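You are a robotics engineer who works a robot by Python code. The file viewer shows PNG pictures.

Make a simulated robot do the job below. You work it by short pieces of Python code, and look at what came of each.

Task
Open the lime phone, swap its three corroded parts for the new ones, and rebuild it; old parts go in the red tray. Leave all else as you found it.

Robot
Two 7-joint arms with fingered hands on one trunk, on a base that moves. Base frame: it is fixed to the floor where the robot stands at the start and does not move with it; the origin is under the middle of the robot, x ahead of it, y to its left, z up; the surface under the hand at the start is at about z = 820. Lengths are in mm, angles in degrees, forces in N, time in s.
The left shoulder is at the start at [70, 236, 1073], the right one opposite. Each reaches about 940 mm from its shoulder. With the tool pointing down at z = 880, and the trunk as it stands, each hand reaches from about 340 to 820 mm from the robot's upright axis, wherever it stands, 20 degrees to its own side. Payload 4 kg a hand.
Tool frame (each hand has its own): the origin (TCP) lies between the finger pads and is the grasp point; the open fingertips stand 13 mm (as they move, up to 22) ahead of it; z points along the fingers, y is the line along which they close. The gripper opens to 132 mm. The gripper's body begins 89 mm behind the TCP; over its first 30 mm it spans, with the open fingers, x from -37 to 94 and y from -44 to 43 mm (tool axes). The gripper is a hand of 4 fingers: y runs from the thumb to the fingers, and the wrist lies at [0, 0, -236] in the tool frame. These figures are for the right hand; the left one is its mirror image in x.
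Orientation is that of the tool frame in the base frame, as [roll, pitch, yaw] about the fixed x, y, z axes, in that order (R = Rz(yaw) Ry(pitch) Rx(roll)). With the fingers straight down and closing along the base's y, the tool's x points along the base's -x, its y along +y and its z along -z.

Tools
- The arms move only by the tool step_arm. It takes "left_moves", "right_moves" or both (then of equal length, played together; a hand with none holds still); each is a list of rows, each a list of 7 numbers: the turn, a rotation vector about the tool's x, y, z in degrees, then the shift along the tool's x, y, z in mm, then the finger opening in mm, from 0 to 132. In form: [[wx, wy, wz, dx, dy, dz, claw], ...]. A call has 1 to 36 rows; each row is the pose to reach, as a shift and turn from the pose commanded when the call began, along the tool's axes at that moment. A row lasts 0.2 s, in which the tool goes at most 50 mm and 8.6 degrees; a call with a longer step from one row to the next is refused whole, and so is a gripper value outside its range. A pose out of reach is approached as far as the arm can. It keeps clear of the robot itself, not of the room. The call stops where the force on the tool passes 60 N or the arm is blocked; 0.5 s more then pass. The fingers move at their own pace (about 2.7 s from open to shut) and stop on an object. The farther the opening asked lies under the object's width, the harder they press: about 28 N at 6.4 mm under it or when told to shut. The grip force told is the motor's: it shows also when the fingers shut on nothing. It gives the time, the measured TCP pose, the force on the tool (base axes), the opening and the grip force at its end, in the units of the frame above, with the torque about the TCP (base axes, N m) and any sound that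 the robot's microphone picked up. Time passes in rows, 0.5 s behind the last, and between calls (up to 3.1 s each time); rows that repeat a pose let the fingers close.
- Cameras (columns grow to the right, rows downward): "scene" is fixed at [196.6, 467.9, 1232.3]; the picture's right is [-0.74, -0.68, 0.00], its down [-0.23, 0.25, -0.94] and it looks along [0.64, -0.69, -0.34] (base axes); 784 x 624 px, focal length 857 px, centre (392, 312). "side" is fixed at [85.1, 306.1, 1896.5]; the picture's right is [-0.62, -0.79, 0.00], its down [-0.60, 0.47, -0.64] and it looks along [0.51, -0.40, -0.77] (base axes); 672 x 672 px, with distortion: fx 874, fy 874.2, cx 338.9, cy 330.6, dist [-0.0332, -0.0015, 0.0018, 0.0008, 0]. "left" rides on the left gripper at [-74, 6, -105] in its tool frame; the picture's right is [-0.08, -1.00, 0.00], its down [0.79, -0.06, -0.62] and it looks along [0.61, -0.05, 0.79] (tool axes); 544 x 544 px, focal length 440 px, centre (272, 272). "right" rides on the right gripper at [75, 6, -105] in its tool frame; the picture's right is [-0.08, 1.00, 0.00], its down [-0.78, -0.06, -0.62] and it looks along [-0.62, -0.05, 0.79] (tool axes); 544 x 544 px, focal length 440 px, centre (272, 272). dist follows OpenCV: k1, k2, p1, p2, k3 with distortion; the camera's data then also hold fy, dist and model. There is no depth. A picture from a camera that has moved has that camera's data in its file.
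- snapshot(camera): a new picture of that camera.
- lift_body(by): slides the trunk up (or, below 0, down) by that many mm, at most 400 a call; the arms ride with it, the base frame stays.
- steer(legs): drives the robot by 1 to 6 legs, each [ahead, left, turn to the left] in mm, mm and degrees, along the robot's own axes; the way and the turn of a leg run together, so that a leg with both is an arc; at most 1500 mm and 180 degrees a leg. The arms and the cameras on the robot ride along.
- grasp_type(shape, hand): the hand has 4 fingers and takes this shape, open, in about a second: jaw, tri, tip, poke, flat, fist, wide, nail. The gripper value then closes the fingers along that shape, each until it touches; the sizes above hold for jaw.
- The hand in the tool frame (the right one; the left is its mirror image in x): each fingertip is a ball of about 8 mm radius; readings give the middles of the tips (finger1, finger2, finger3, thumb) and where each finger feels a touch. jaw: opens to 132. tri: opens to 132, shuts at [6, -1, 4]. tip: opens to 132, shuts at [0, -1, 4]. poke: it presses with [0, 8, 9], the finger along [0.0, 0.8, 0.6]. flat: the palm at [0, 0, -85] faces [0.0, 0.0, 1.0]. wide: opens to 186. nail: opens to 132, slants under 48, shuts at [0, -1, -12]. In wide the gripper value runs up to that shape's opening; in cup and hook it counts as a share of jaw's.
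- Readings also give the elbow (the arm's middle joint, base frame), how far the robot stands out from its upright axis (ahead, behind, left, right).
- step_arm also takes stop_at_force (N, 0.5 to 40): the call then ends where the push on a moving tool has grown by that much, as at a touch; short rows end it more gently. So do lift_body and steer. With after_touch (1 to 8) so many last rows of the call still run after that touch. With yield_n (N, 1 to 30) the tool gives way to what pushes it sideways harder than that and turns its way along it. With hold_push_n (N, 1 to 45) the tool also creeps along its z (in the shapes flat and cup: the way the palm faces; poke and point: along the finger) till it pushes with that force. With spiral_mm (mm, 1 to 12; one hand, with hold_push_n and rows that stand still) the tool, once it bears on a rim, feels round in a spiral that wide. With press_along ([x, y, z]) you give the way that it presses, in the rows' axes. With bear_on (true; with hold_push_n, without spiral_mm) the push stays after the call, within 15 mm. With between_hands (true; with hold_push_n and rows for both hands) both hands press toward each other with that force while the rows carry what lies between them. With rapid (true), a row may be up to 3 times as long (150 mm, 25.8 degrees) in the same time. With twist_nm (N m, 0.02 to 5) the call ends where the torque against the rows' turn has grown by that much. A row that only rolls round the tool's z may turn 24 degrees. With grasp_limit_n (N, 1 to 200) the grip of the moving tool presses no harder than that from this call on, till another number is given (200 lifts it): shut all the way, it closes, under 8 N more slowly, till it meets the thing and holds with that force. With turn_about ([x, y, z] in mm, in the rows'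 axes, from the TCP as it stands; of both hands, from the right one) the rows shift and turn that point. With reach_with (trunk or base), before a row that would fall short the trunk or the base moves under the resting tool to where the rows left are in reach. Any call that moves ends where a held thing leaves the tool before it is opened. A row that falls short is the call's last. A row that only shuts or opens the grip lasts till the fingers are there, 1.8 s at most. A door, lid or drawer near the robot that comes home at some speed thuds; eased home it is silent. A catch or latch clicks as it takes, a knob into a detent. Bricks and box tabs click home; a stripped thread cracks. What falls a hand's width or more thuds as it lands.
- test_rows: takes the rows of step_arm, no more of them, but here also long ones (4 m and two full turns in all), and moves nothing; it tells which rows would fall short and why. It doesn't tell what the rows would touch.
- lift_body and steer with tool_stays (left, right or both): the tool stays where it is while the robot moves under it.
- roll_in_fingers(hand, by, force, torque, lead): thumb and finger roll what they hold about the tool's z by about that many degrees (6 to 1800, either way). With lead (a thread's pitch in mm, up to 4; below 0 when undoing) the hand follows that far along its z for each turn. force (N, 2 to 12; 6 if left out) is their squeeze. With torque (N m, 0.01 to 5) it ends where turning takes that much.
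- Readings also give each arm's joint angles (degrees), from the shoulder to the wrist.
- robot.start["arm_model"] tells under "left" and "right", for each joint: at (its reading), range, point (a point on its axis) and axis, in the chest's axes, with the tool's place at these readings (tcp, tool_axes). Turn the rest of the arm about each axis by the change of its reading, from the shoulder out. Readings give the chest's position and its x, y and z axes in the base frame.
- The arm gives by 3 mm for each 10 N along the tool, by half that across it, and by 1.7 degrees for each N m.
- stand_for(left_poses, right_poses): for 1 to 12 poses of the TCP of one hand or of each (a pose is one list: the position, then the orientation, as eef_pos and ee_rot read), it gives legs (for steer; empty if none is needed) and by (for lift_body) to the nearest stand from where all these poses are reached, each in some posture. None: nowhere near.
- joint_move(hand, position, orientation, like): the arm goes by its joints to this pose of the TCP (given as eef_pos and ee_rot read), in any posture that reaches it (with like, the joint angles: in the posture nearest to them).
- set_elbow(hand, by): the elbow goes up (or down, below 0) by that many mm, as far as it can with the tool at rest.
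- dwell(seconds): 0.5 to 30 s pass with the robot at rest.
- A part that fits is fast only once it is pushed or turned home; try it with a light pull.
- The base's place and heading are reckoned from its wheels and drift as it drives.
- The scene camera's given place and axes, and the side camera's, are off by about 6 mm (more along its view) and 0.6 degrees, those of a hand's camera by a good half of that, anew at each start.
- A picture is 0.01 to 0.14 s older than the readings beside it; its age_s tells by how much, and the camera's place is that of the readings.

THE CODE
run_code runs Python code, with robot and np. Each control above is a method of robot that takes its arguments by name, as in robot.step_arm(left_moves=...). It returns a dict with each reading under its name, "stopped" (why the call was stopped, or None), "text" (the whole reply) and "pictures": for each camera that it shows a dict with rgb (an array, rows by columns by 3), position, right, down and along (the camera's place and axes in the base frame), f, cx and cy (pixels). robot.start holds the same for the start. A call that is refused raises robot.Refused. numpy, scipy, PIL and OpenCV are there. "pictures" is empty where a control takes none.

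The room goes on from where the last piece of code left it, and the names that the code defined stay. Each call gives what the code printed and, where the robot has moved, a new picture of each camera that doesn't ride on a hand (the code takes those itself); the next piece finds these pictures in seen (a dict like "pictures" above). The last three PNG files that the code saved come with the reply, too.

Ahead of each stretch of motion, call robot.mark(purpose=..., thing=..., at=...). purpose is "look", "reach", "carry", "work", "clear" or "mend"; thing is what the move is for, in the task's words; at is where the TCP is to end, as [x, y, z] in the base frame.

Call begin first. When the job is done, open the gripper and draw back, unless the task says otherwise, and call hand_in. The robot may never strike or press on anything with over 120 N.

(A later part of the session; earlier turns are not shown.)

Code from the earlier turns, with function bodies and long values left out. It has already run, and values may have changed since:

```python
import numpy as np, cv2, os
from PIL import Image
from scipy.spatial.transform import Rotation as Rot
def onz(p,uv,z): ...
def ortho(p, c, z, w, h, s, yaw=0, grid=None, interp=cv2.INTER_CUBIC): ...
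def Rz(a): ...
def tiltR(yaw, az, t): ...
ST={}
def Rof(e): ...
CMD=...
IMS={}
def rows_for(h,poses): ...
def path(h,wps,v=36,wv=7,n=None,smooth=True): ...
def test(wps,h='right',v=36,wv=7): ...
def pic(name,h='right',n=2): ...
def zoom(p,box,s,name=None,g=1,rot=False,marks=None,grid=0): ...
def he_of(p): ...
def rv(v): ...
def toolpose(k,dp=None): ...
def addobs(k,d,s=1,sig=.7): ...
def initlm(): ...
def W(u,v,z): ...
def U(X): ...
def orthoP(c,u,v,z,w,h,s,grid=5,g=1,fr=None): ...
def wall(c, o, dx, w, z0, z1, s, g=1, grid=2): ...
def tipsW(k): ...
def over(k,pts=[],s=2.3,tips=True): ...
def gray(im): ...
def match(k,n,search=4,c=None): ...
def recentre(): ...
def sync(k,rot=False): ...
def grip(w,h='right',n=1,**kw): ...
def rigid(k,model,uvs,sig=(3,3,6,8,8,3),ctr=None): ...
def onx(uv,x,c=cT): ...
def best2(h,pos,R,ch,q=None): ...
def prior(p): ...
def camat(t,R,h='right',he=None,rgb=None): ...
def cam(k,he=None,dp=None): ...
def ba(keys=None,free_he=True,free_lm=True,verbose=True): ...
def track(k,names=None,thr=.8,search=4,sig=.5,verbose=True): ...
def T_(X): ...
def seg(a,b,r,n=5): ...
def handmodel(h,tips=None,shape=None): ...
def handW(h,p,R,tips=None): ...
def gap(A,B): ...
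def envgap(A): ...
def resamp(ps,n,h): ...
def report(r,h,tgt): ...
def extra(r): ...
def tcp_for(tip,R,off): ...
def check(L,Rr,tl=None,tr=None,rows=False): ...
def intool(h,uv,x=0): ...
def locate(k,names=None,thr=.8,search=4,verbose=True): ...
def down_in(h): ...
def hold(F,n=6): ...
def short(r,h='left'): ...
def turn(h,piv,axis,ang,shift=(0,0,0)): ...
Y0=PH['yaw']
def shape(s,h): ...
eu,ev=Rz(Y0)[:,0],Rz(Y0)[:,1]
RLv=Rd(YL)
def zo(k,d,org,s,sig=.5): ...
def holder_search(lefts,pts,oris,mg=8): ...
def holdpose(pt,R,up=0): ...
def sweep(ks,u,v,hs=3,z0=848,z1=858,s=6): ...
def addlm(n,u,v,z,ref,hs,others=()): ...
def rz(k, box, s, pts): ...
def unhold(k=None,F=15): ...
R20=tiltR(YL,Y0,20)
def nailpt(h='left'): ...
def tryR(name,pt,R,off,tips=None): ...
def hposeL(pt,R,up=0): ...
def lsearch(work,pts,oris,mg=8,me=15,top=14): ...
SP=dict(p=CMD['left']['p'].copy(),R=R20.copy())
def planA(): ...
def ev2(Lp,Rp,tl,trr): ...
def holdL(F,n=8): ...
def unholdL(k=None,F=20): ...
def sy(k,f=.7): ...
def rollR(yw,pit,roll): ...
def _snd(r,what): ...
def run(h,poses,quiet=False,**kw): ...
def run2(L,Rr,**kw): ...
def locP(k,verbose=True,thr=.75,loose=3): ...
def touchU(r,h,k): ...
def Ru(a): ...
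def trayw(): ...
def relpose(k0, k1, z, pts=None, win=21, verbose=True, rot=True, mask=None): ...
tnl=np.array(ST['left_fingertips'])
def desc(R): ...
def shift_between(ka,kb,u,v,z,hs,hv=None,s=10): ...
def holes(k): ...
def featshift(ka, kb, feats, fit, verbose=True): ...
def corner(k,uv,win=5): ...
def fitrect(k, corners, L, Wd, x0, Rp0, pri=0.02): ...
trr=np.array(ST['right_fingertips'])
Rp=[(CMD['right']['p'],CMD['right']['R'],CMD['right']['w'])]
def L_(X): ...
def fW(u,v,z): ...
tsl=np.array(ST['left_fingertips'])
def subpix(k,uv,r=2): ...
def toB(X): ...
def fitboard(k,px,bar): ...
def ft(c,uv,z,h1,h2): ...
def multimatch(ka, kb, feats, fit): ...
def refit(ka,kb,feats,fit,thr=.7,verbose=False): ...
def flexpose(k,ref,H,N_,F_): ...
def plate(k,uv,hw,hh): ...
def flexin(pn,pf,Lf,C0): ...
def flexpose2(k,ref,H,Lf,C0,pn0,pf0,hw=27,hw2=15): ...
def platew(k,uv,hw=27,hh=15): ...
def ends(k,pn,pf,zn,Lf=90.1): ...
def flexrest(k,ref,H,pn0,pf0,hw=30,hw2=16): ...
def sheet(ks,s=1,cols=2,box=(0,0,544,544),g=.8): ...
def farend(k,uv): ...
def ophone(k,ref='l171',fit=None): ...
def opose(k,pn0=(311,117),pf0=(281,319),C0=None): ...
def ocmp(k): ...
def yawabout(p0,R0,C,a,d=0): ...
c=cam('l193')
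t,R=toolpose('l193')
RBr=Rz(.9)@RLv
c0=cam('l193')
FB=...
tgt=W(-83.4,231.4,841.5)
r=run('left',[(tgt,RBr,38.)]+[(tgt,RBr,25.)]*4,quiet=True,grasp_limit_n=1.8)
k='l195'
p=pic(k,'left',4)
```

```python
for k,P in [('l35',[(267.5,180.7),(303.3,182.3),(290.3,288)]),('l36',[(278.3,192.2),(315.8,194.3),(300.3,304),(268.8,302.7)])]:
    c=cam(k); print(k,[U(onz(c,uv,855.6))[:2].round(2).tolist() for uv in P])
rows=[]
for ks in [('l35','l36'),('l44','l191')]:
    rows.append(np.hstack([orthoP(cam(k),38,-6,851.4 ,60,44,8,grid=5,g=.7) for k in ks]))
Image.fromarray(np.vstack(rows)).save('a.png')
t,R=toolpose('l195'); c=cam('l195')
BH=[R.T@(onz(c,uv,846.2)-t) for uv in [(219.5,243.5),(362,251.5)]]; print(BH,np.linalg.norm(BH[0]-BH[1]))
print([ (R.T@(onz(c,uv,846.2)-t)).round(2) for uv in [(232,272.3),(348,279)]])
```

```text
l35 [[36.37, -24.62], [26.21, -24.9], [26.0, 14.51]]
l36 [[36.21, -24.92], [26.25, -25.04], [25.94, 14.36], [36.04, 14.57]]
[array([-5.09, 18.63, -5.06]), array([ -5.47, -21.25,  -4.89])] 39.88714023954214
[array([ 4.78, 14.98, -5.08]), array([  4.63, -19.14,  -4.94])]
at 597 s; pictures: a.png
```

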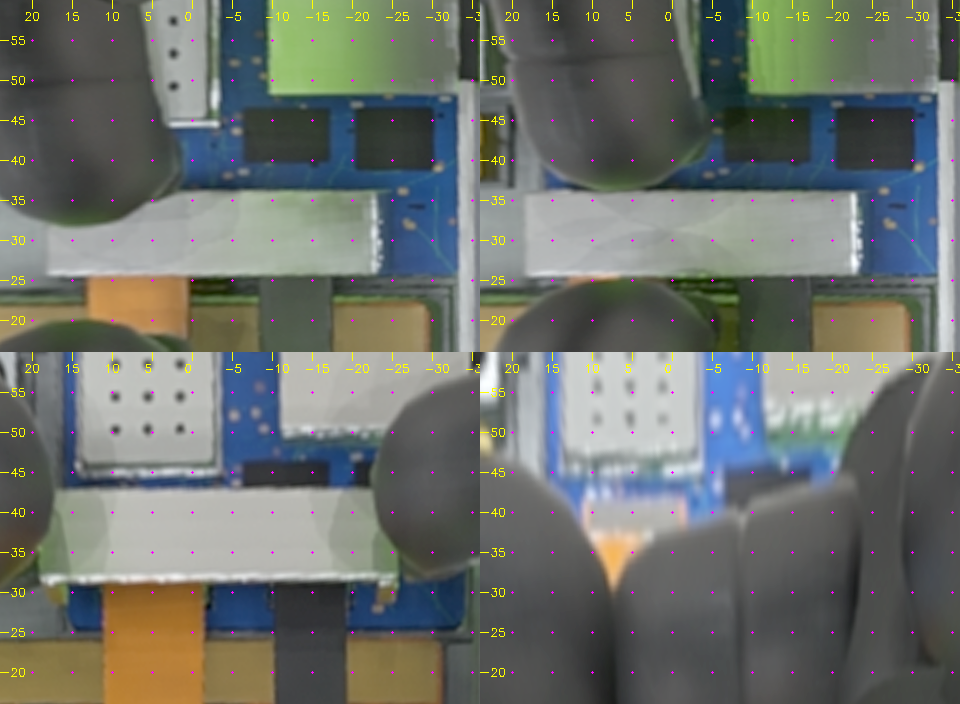

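```python
RBp=Rz(-.2)@RLv
tp=W(31.36,-6.6,850.6); tgt=tp+[0,0,5.2]
p0=np.array(ST['left_eef_pos'])
Lp=path('left',[(p0+[0,0,9],RBr,25)],n=2)
CM=dict(CMD['left']); CMD['left'].update(p=Lp[-1][0])
Lp+=path('left',[(W(-80,222,872),RBr,25),(W(-30,90,884),RBp,25),(W(26,2,878),RBp,25),(tgt+[0,0,9],RBp,25),(tgt,RBp,25)],v=30,wv=6)
CMD['left'].update(CM)
print(len(Lp)); ok=check(Lp,Rp,tnl,trr,rows=True)
if ok:
    robot.mark(purpose='carry',thing='metal bracket',at=tp.round(1).tolist())
    r=run('left',Lp+[Lp[-1]],quiet=True); short(r)
    p=pic('l196','left',4); Image.fromarray(zoom(p,(130,100,450,400),3,g=.8,grid=20)).save('a.png')
```

```text
14
rows 14 hand gap min 135 end 137 env L 65 R 140
['every row is in reach']
U [ 33.5  -6.7 850.8] F [-0.6, 0.1, -0.5] w 32.6 g 1.8 oF -0.1 ['left_touch: [-, [-0.2, 18.1, -4.4], -, [-0.2, -20.6, -3.9]]']
at 601 s; pictures: scene, side, a.png
```

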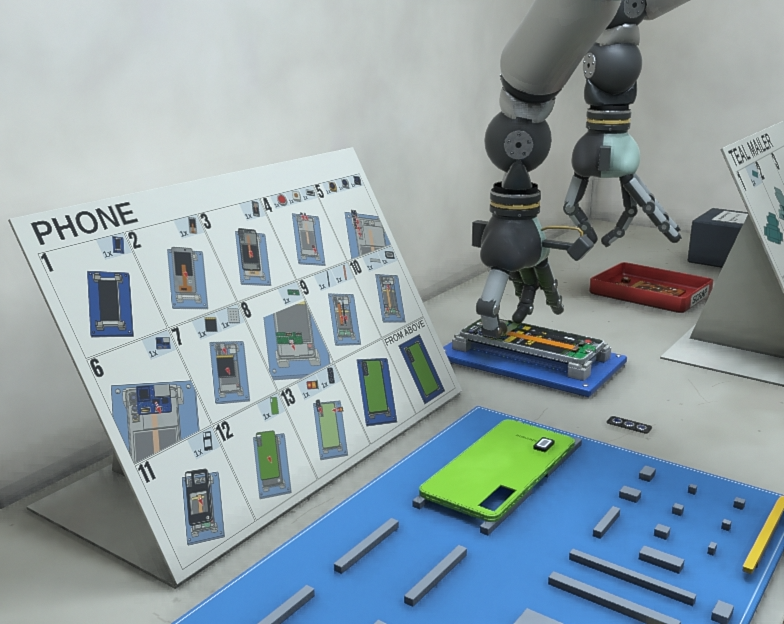

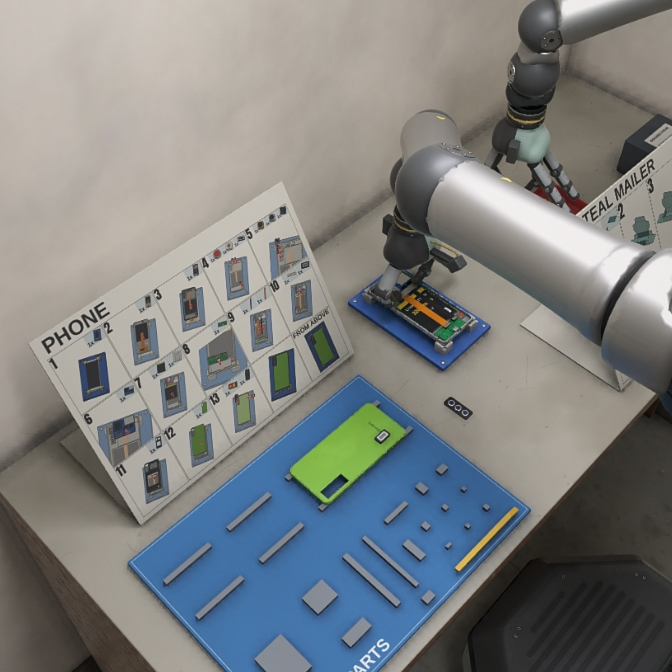

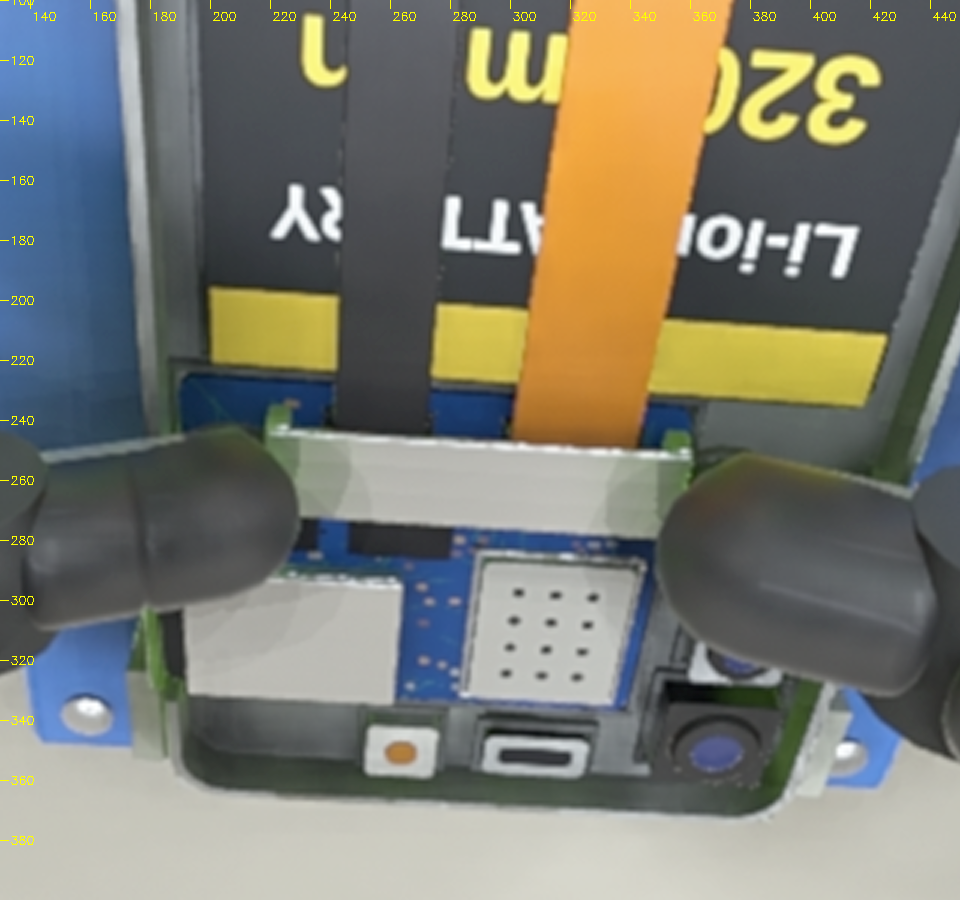

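```python
print(r['text'][:1500])
FH={'holes':(56,4,852.75,8,8),'ep':(75,5.8,852.8,5,7),'fc':(74.5,-9.5,853.5,5,5),'sim':(62,-13,853.3,5,4),'bc':(27,-32,851.4,3,3),'scr':(93,-52.5,833,6,6),'scl':(93,54,833,5,5)}
k='l196'; locP(k,thr=.7,verbose=True); print(U(toolpose(k)[0]))
multimatch('l43',k,FH,list(FH)); t,R=refit('l43',k,FH,list(FH),verbose=True); print(U(t))
Image.fromarray(np.vstack([np.hstack([orthoP(cam(kk),38,-6,z,60,50,8,grid=5,g=.7) for kk in ('l43',k)]) for z in (851.4,854.9)])).save('a.png')
Image.fromarray(zoom(IMS[k],(200,220,380,290),5.5,g=.8,grid=10)).save('b.png')
```

```text
t: 600.9
left_eef_pos: [779.6, -384.0, 850.8]
left_ee_rot: [179.9, 0.2, 8.9]
left_contact_force: [-0.6, 0.1, -0.5]
left_moment: [0.02, -0.06, -0.02]
left_width: 32.6
left_gripper_force: 1.8
left_shape: nail
left_fingertips: [[-23.4, 96.2, -5.7], [0.1, 24.2, -10.6], [22.8, 94.4, -7.0], [-0.1, -26.7, -12.7]]
left_touch: [-, [-0.2, 18.1, -4.4], -, [-0.2, -20.6, -3.9]]
left_joint angles: [83.2, -4.3, -119.2, 54.5, -62.2, 10.4, 62.6]
left_elbow: [572.5, -224.4, 1292.9]
right_eef_pos: [798.6, -627.6, 923.1]
right_ee_rot: [179.4, 0.3, -62.1]
right_contact_force: [0.2, -0.3, -0.1]
right_moment: [0.03, -0.02, -0.05]
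right_width: 4.1
right_gripper_force: 0.1
right_shape: tip
right_fingertips: [[23.1, 101.2, -11.3], [0.4, 9.7, 5.4], [-22.5, 100.2, -9.6], [0.7, -12.3, 3.8]]
right_joint angles: [94.6, 36.3, -117.7, 87.0, -65.4, 5.3, -57.7]
right_elbow: [627.6, -822.7, 1355.2]
left joints allow a turn about the tool's z of: [250.0, -130.0]
trunk travel left (down, up): [-822.0, 118.0]
robot x, y, heading: [199.3, -473.6, 9.1]
stands out: [640.0, 288.0, 298.0, 504.0]
chest position: [203.7, -469.5, 1346.6]
chest axes: [[0.9868, 0.1618, -0.0043], [-0.1618, 0.9868, 0.0012], [0.0045, -0.0005, 1.0]]
l196 FC(0.3,-0.5)0.97
l196 [-0.23  0.44 -0.16 -0.    0.01  0.02] n 1 rms px 0.01 []
  tool U [ 31.69  -6.34 852.98] rot err [-0.05  0.15  0.16]
[ 31.69  -6.34 852.98]
  holes * [0.03 0.05 0.95]
  ep * [ 0.06 -0.11  0.96]
  fc * [ 0.14 -0.03  0.94]
  sim * [-0.23  0.    0.93]
  bc * [-0.02  0.06  0.43]
  scr * [0.03 0.06 0.93]
  scl * [0.01 0.04 0.95]
l196 tool [ 31.73  -6.15 853.02] ref [ 27.9   -5.11 851.6 ] rot [-0.5   0.18 -0.5 ]
[('holes', array([0.04, 0.06, 0.95])), ('ep', array([ 0.06, -0.11,  0.96])), ('fc', array([ 0.15, -0.03,  0.95])), ('sim', array([-0.21,  0.01,  0.93])), ('scr', array([0.04, 0.04, 0.93])), ('scl', array([-0.05,  0.01,  0.95]))]
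[ 31.71  -6.13 853.08]
at 601 s; pictures: a.png, b.png
```

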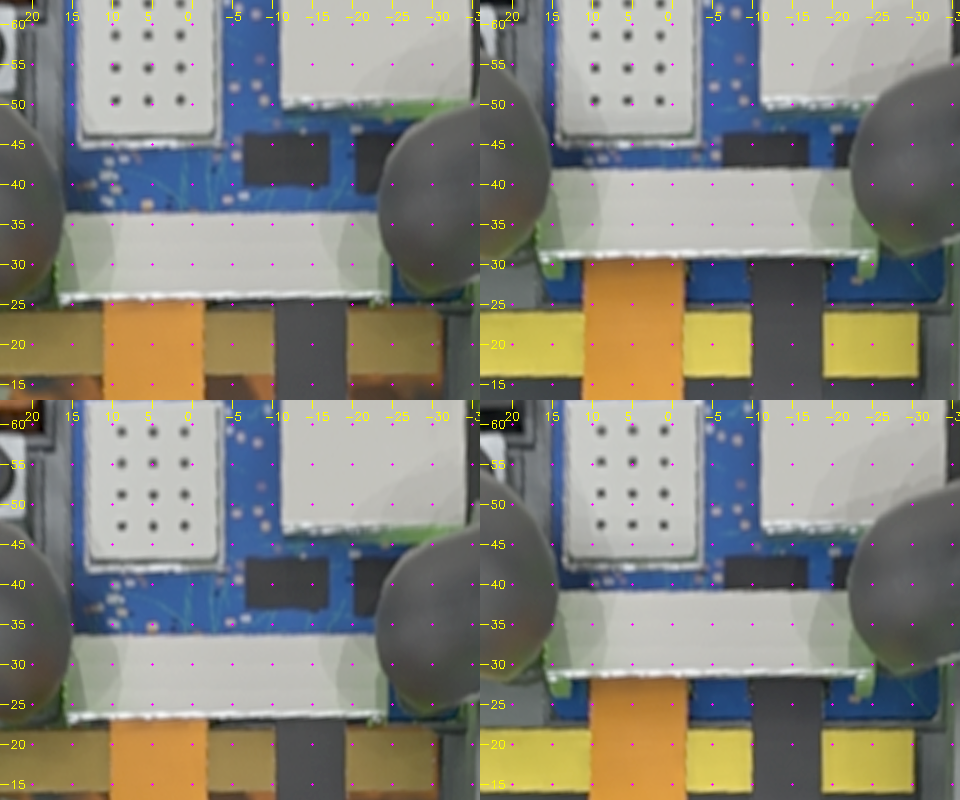

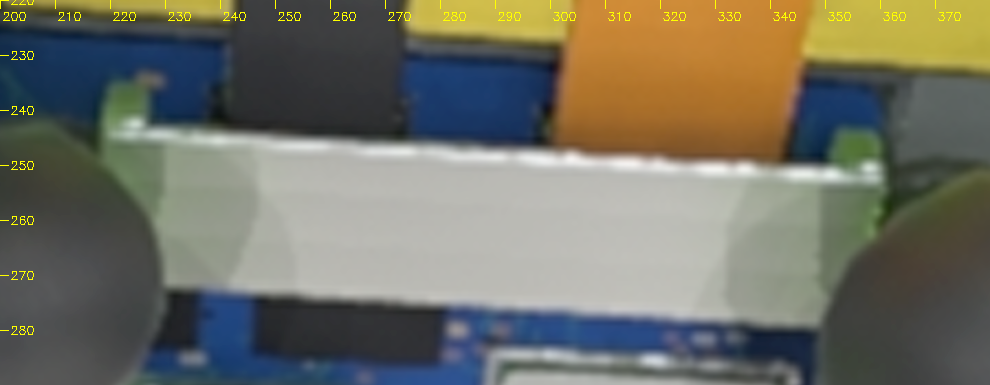

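```python
def bpose(k,P=[(218.5,243.5),(360.5,251.7)]):
    t,R=toolpose(k); c=cam(k); z=t[2]+5.0
    A,B=[U(onz(c,uv,z)) for uv in P]; print('tool',U(t).round(2),'corners',A.round(2),B.round(2),'len',np.linalg.norm(A-B).round(2),'off',((A+B)/2-[26.08,-5.3,855.6]).round(2),'yaw err %.2f'%(np.degrees(-(B-A)[0]/40)-.35))
bpose('l196')
```

```text
tool [ 31.71  -6.13 853.08] corners [ 26.7  -24.99 858.08] [ 26.35  14.72 858.08] len 39.71 off [0.45 0.17 2.48] yaw err 0.15
at 601 s; pictures: none, as the robot has not moved
```

```python
robot.mark(purpose='work',thing='metal bracket',at=W(31.3,-6.3,850.6).round(1).tolist())
p0=CMD['left']['p'].copy(); R0=CMD['left']['R'].copy()
d=-eu*.45-ev*.1
r=run('left',[(p0+d,R0,25.)]*7,quiet=True,hold_push_n=2.5,press_along=down_in('left')); short(r)
def bpic(k):
    pic(k,'left',5); 
    import io,contextlib
    with contextlib.redirect_stdout(io.StringIO()): locP(k,thr=.7,verbose=False); multimatch('l196',k,FH,[n for n in FH if n!='bc'])
    t,R=refit('l196',k,FH,list(FH)); print(U(t).round(2),Rot.from_matrix(Rz(-Y0)@R).as_euler('xyz',degrees=True).round(2))
    Image.fromarray(np.vstack([zoom(IMS[k],(200,220,380,290),5.5,g=.8,grid=10)[:,:960],orthoP(cam(k),31,-5.3,855.6,60,26,16,grid=2,g=.8),orthoP(cam('l36'),31,-5.3,855.6,60,16,16,grid=2,g=.8)])).save('a.png')
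bpic('l197')
```

```text
!!!! heard: snap
U [ 31.5  -5.5 849.3] F [-0.6, -1.0, 2.6] w 33.0 g 1.1 oF -0.1 ['left_mean force: [-0.24, -0.36, 1.85]', 'left_touch: [-, [0.2, 22.4, -4.4], -, [0.0, -21.3, -4.4]]', 'heard: snap']
[ 31.39  -6.08 850.59] [179.46   0.35  -0.41]
at 602 s; pictures: scene, side, a.png
```

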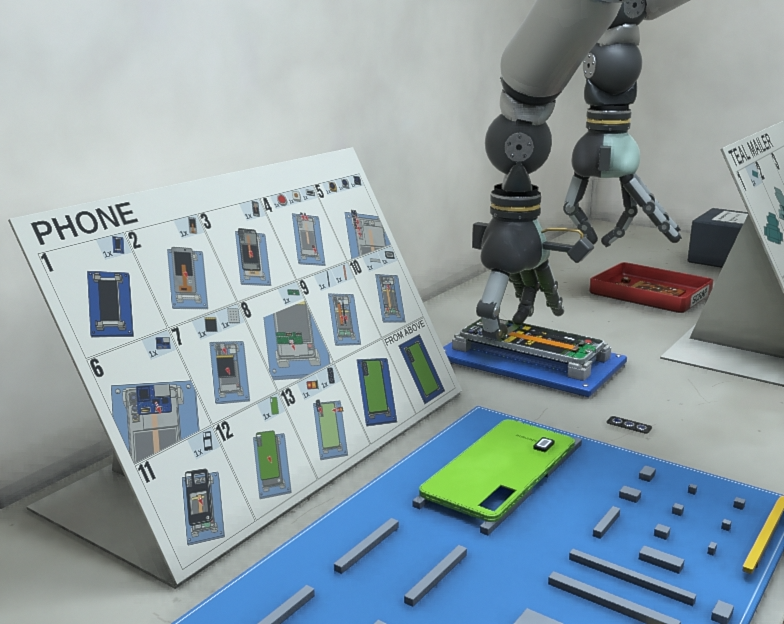

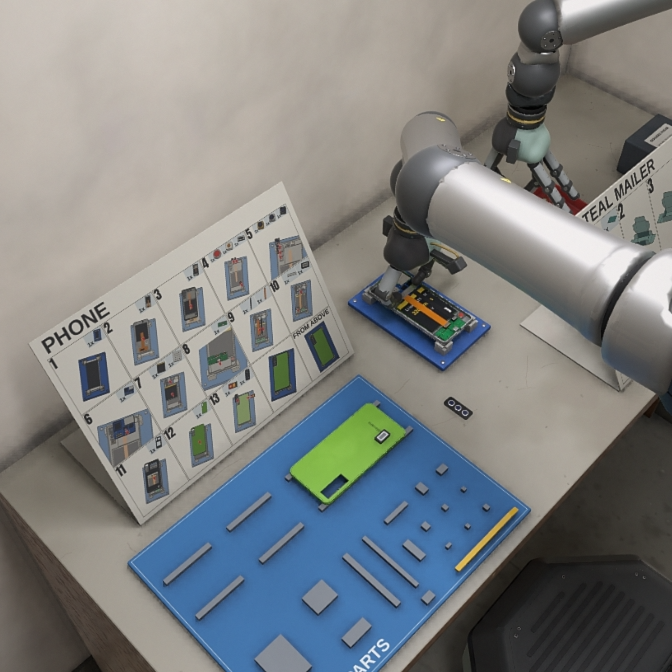

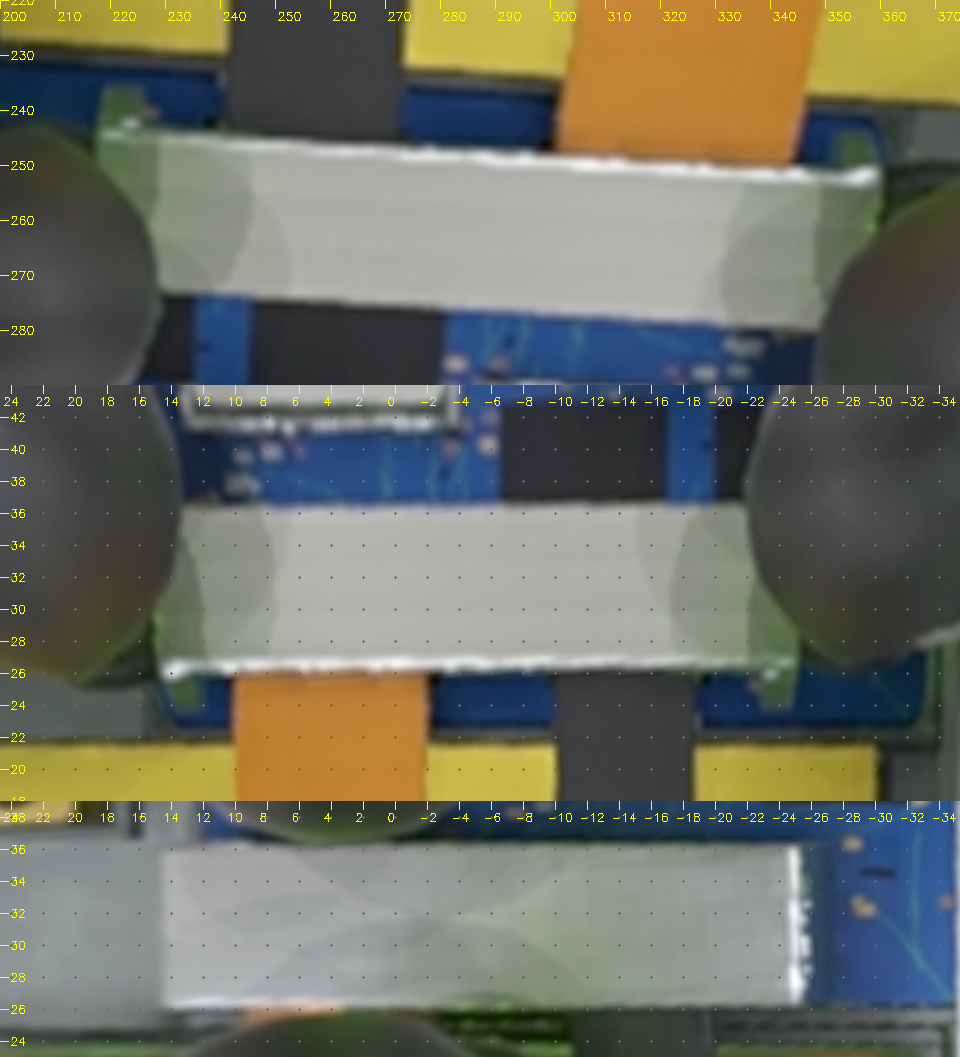

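```python
p0=CMD['left']['p'].copy(); R0=CMD['left']['R'].copy()
robot.mark(purpose='work',thing='metal bracket',at=(p0+[0,0,2.5]).round(1).tolist())
r=run('left',[(p0+[0,0,1.5],R0,25.),(p0+[0,0,2.6],R0,25.),(p0+[0,0,2.6],R0,25.),(p0+[0,0,2.6],R0,25.)],quiet=True); short(r)
bpic('l198')
```

```text
U [ 32.7  -5.8 852.1] F [-0.2, -1.9, -0.3] w 32.3 g 2.3 oF -0.6 ['left_mean force: [-0.42, -0.68, -0.94]', 'left_touch: [-, [-2.3, 20.3, -4.1], -, -]']
[ 31.7   -5.75 852.64] [-179.72   -0.53    0.24]
at 605 s; pictures: scene, side, a.png
```

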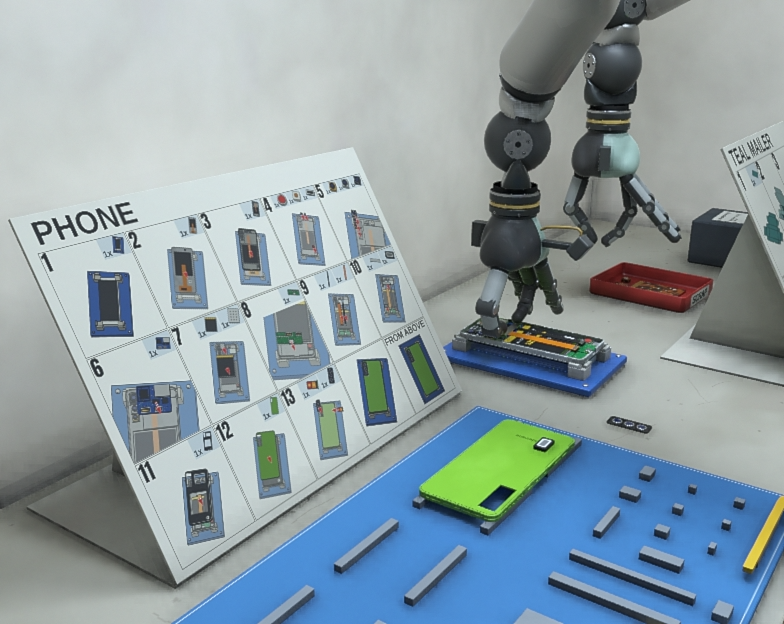

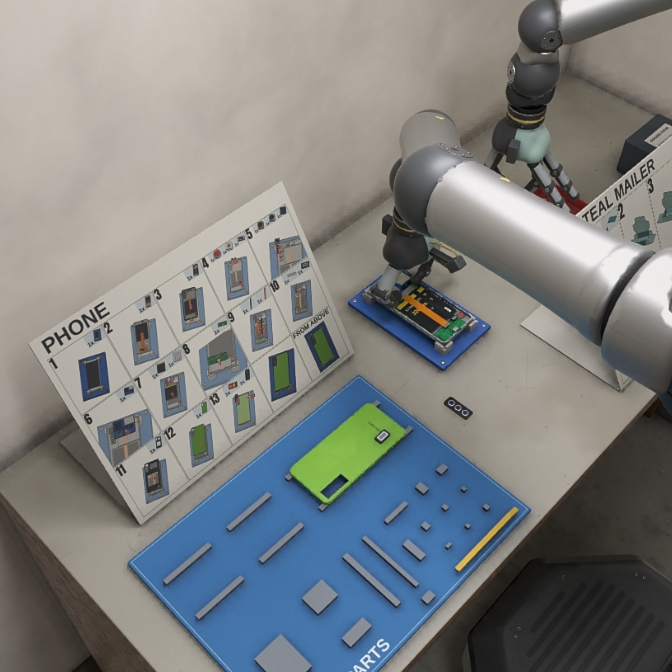

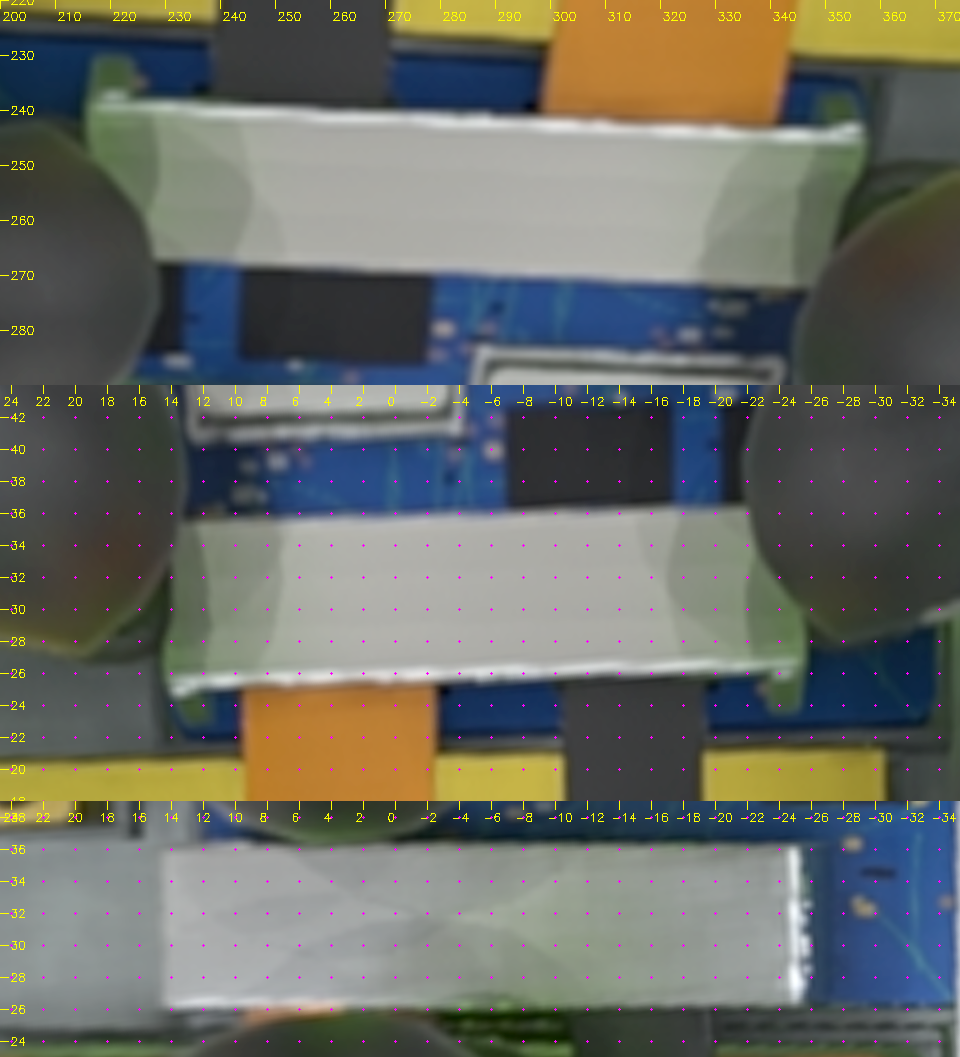

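```python
p0=CMD['left']['p'].copy(); R0=CMD['left']['R'].copy()
robot.mark(purpose='clear',thing='metal bracket',at=(p0+[0,0,12]).round(1).tolist())
r=run('left',[(p0,R0,39.),(p0+[0,0,.5],R0,39.),(p0+[0,0,5],R0,39.),(p0+[0,0,12],R0,39.)],quiet=True,grasp_limit_n=15); short(r)
bpic('l199')
Image.fromarray(zoom(IMS['l199'],(100,0,460,400),2.5,g=.8,grid=20)).save('b.png')
```

```text
U [ 32.3  -4.9 863.7] F [-0.2, 0.1, -0.7] w 38.6 g 0.0 oF -0.2 []
[ 31.06  -4.01 865.52] [179.57   0.23  -0.34]
at 607 s; pictures: scene, side, a.png, b.png
```

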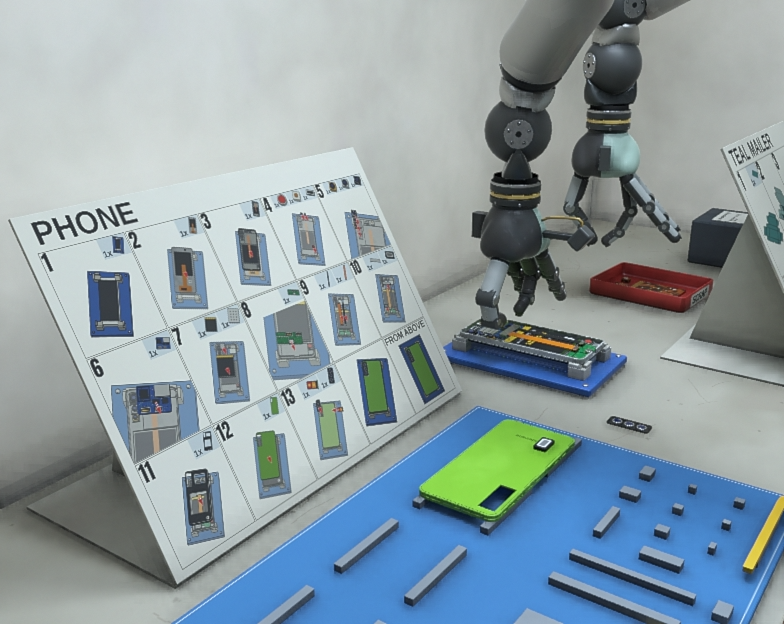

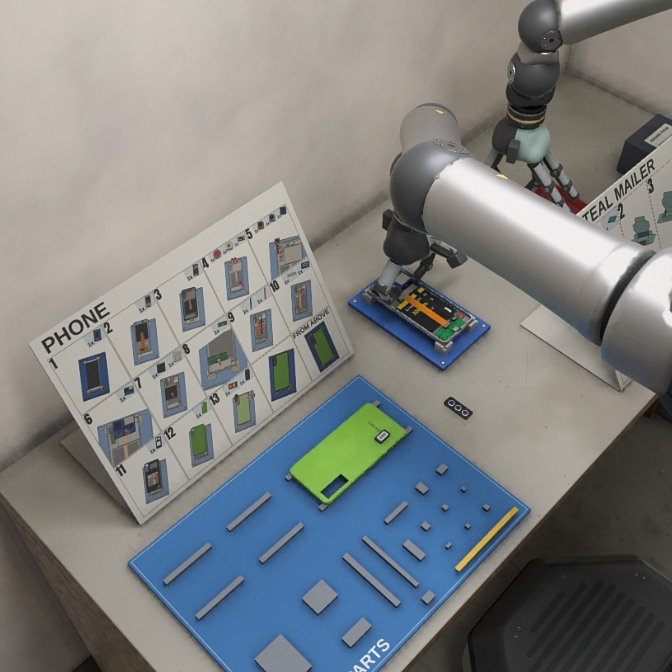

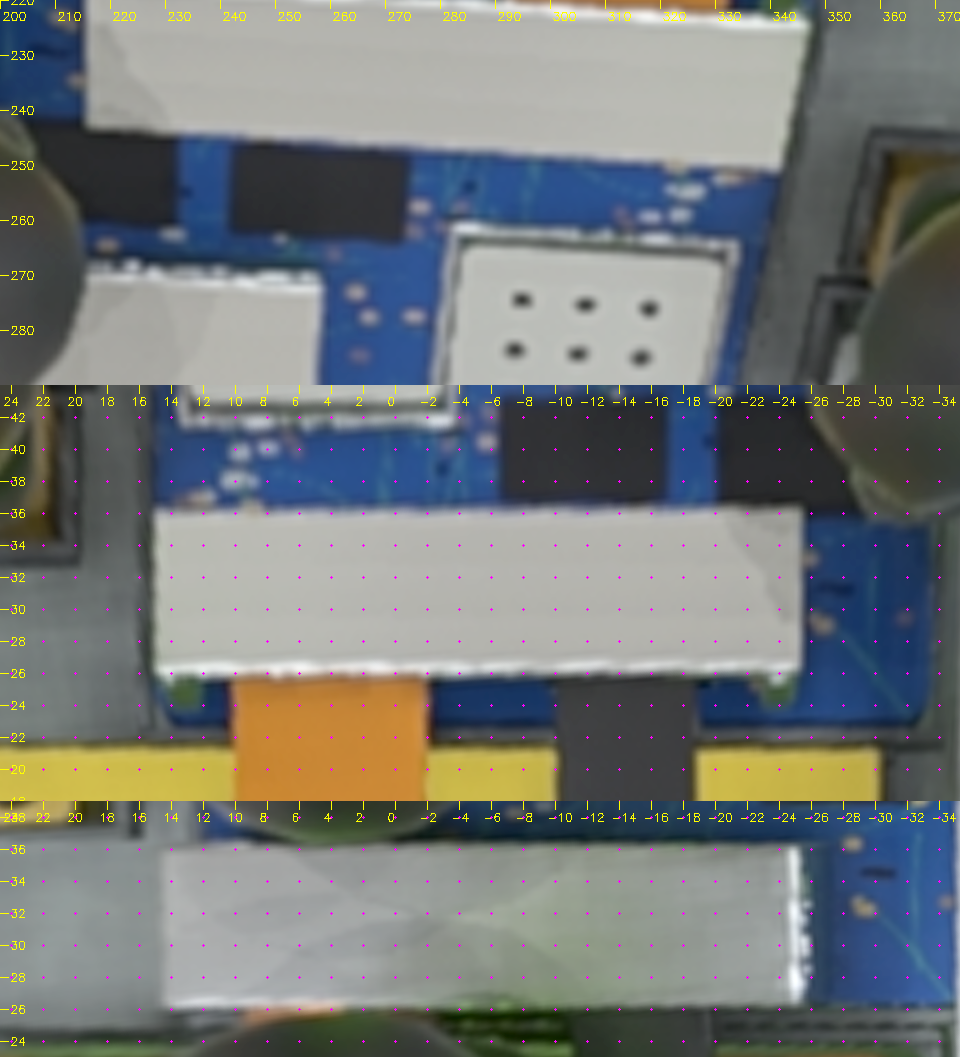

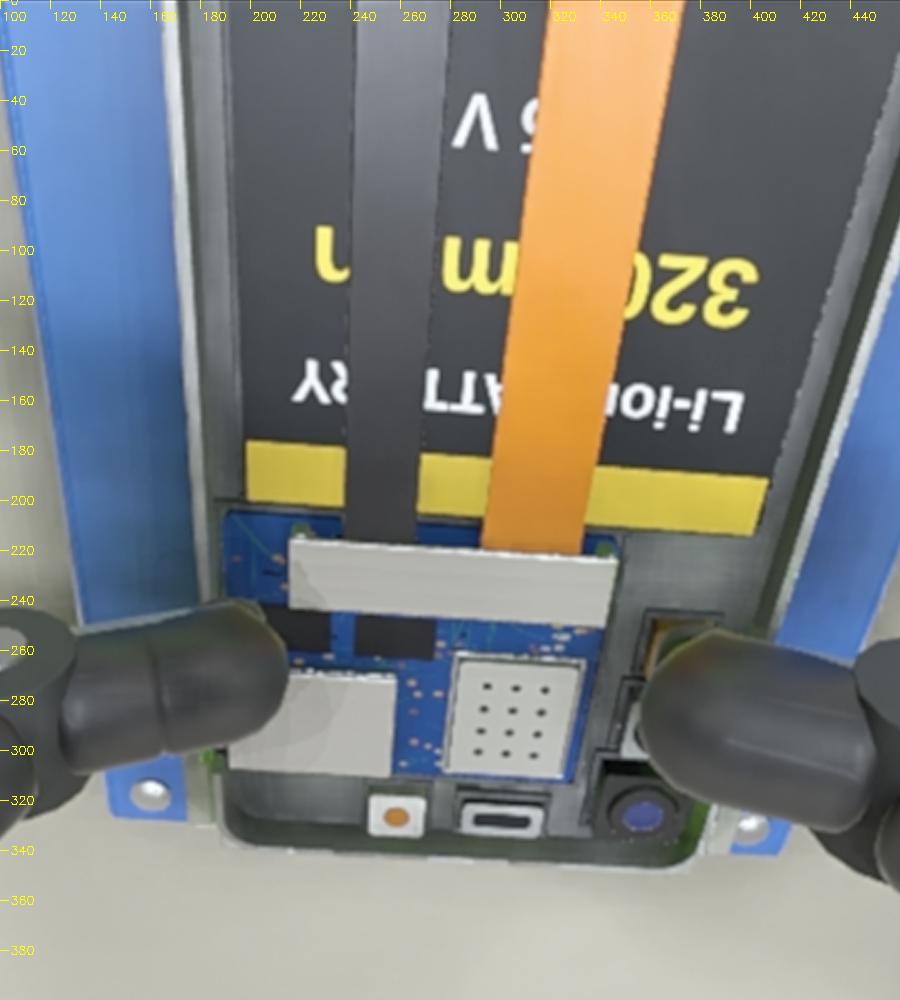

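```python
Image.fromarray(sheet(['l88','l89','l91','l93'],s=2,box=(150,170,420,400),cols=2)).save('a.png')
print(SP, tsl)
t1=W(-119,215,897)
Lp=path('left',[(W(22,4,884),RLv,45),(W(-60,130,900),tiltR(Y0+180,Y0,14),60),(t1,R20,70)])
print(len(Lp)); ok=check(Lp,Rp,tnl,trr,rows=True)
if ok:
    robot.mark(purpose='reach',thing='speaker',at=SP['p'].round(1).tolist())
    r=run('left',Lp,quiet=True); short(r)
    r=shape('tip','left'); print(r['left_fingertips'],r['left_width'])
```

```text
{'p': array([ 593.3, -182.4,  858.4]), 'R': array([[ 0.93,  0.15,  0.34],
       [ 0.14, -0.99,  0.05],
       [ 0.34, -0.  , -0.94]])} [[-23.6  91.   -4.3]
 [ -0.3   9.8  -9.9]
 [ 23.2  91.4  -3.2]
 [  0.2 -10.8 -12.9]]
10
rows 10 hand gap min 136 end 338 env L 73 R 140
['every row is in reach']
U [-119.7  215.9  897.2] F [0.3, -0.1, 0.4] w 69.8 g 0.0 oF 0.0 []
[[-22.9, 102.5, -11.8], [-0.5, 73.4, 4.9], [23.4, 102.1, -10.4], [0.1, -72.8, 4.6]] 131.1
at 611 s; pictures: scene, side, a.png
```

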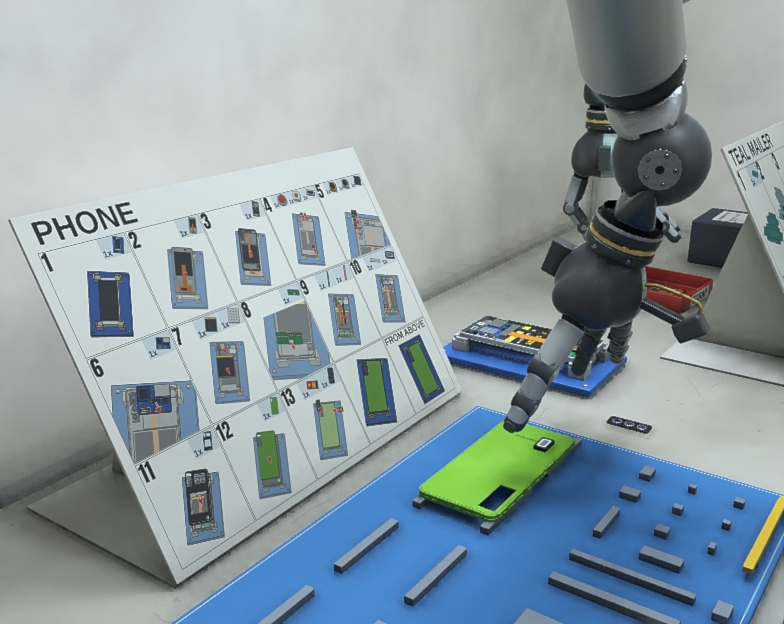

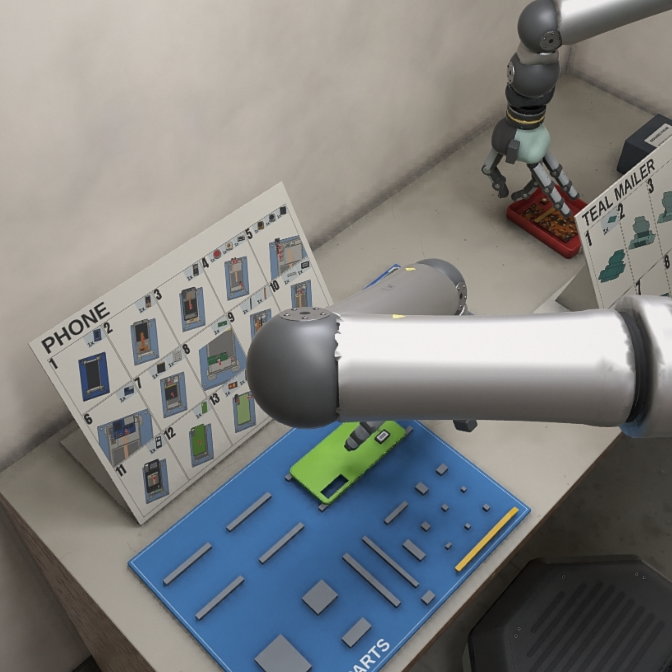

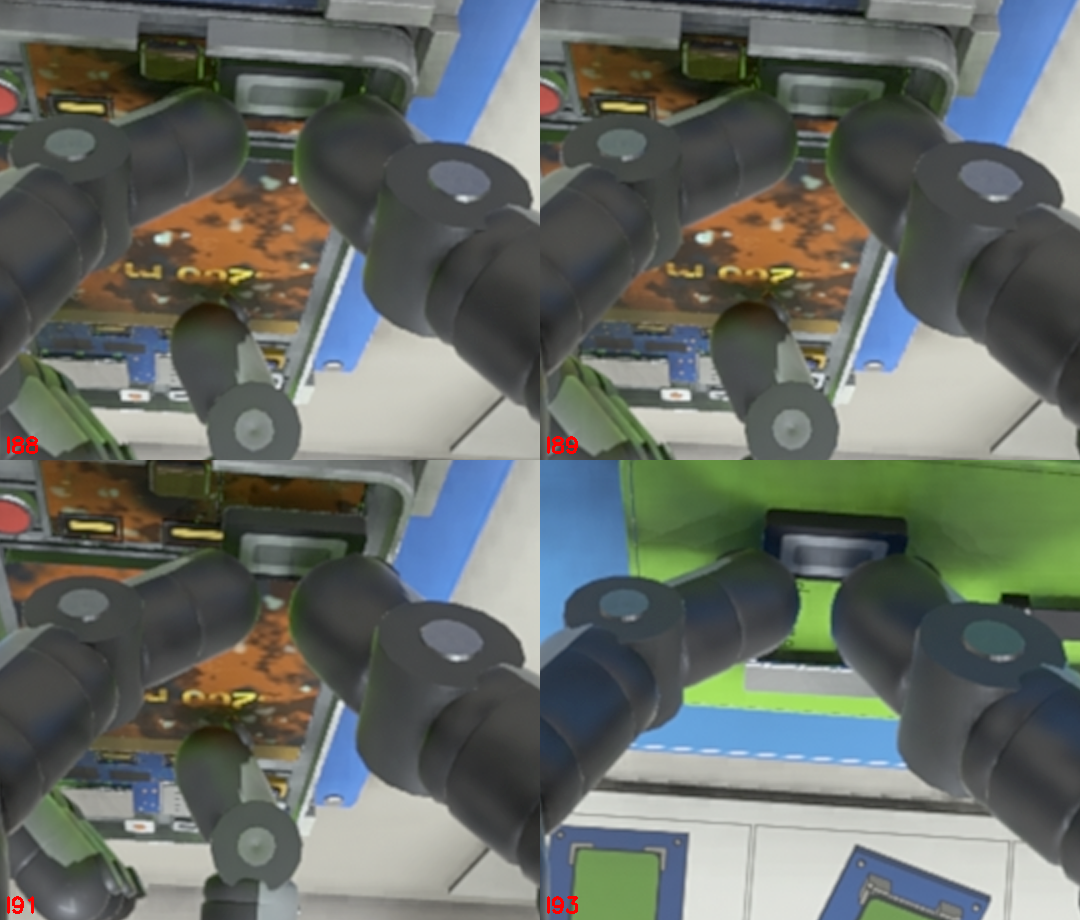

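```python
p0=CMD['left']['p'].copy(); t1=W(-120.0,221.0,868)
n=12; s=(1-np.cos(np.linspace(0,np.pi,n+1)[1:]))/2
ws=np.r_[np.linspace(120,10,10),10,10]
Lp=[(p0+(t1-p0)*s[i],R20,float(ws[i])) for i in range(n)]
r=run('left',Lp+[Lp[-1]],quiet=True,grasp_limit_n=15); short(r)
k='l200'; pic(k,'left',4)
c0=cam('l94'); FS={'sp':ft(c0,(297,193),846,8,13),'cc':ft(c0,(203,138),842,7,7),'bar':ft(c0,(160,112),835,6,8),'tx':ft(c0,(277,222),842.3,6,4),'bar2':ft(c0,(392,138),835,6,8)}
multimatch('l94',k,FS,list(FS))
Image.fromarray(sheet(['l94',k],s=2,box=(130,80,420,300),cols=1)).save('a.png')
```

```text
U [-121.8  221.8  868.2] F [-0.2, 0.3, 0.8] w 9.1 g 0.0 oF -0.4 []
  sp * [0.06 0.04 0.96]
  cc * [-0.02  0.01  0.79]
  bar * [-0.03 -0.01  0.95]
  tx * [0.04 0.01 0.88]
  bar2 * [-0.03 -0.05  0.85]
l200 tool [-121.57  221.97  868.14] ref [-120.94  222.07  868.  ] rot [ 0.17  0.25 -0.53]
at 615 s; pictures: scene, side, a.png
```

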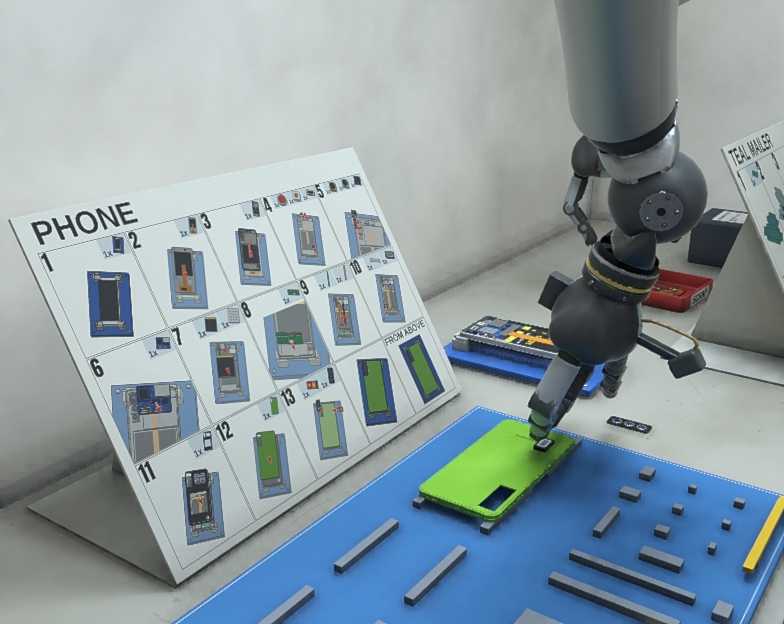

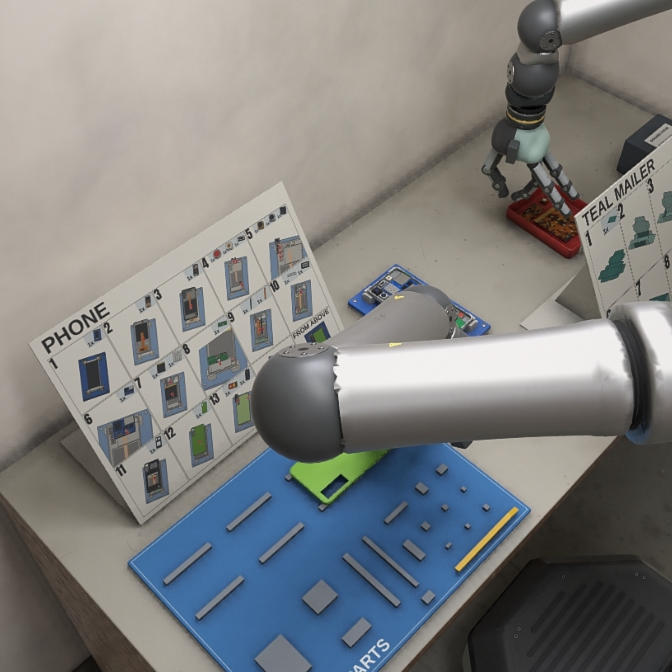

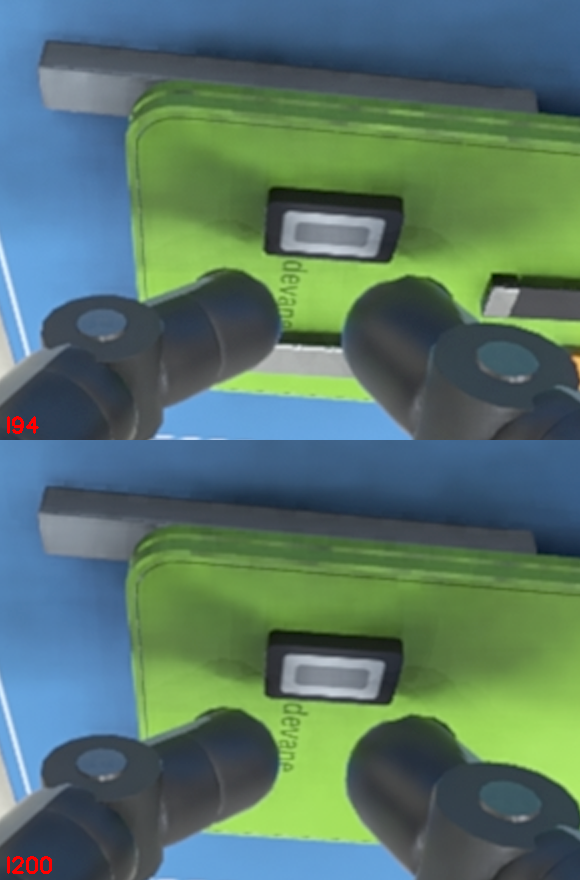

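```python
print(FS['sp'])
def spk(k,uv0,z):
    # fit the bright frame of the speaker's top: returns centre and yaw
    c=cam(k); X=U(onz(c,uv0,z)); s=16
    im=ortho(c,W(X[0],X[1],0),z,28,18,s,Y0); return X,im
ims=[]
for k,z,(u,v) in [('l89',854.7,(-70.2,18.1)),('l60',854.7,(-70.2,18.1)),('l93',845.8,(-120,224)),('l200',845.8,(-120,224)),('l193',845.8,(-120,224)),('l194',845.8,(-120,224))]:
    ims.append(orthoP(cam(k),u,v,z,30,22,16,grid=2,g=.6))
Image.fromarray(np.vstack([np.hstack(ims[i:i+2]) for i in (0,2,4)])).save('a.png')
```

```text
(np.float64(-122.64850305280955), np.float64(225.52903890583477), 846, 8, 13)
at 615 s; pictures: a.png
```

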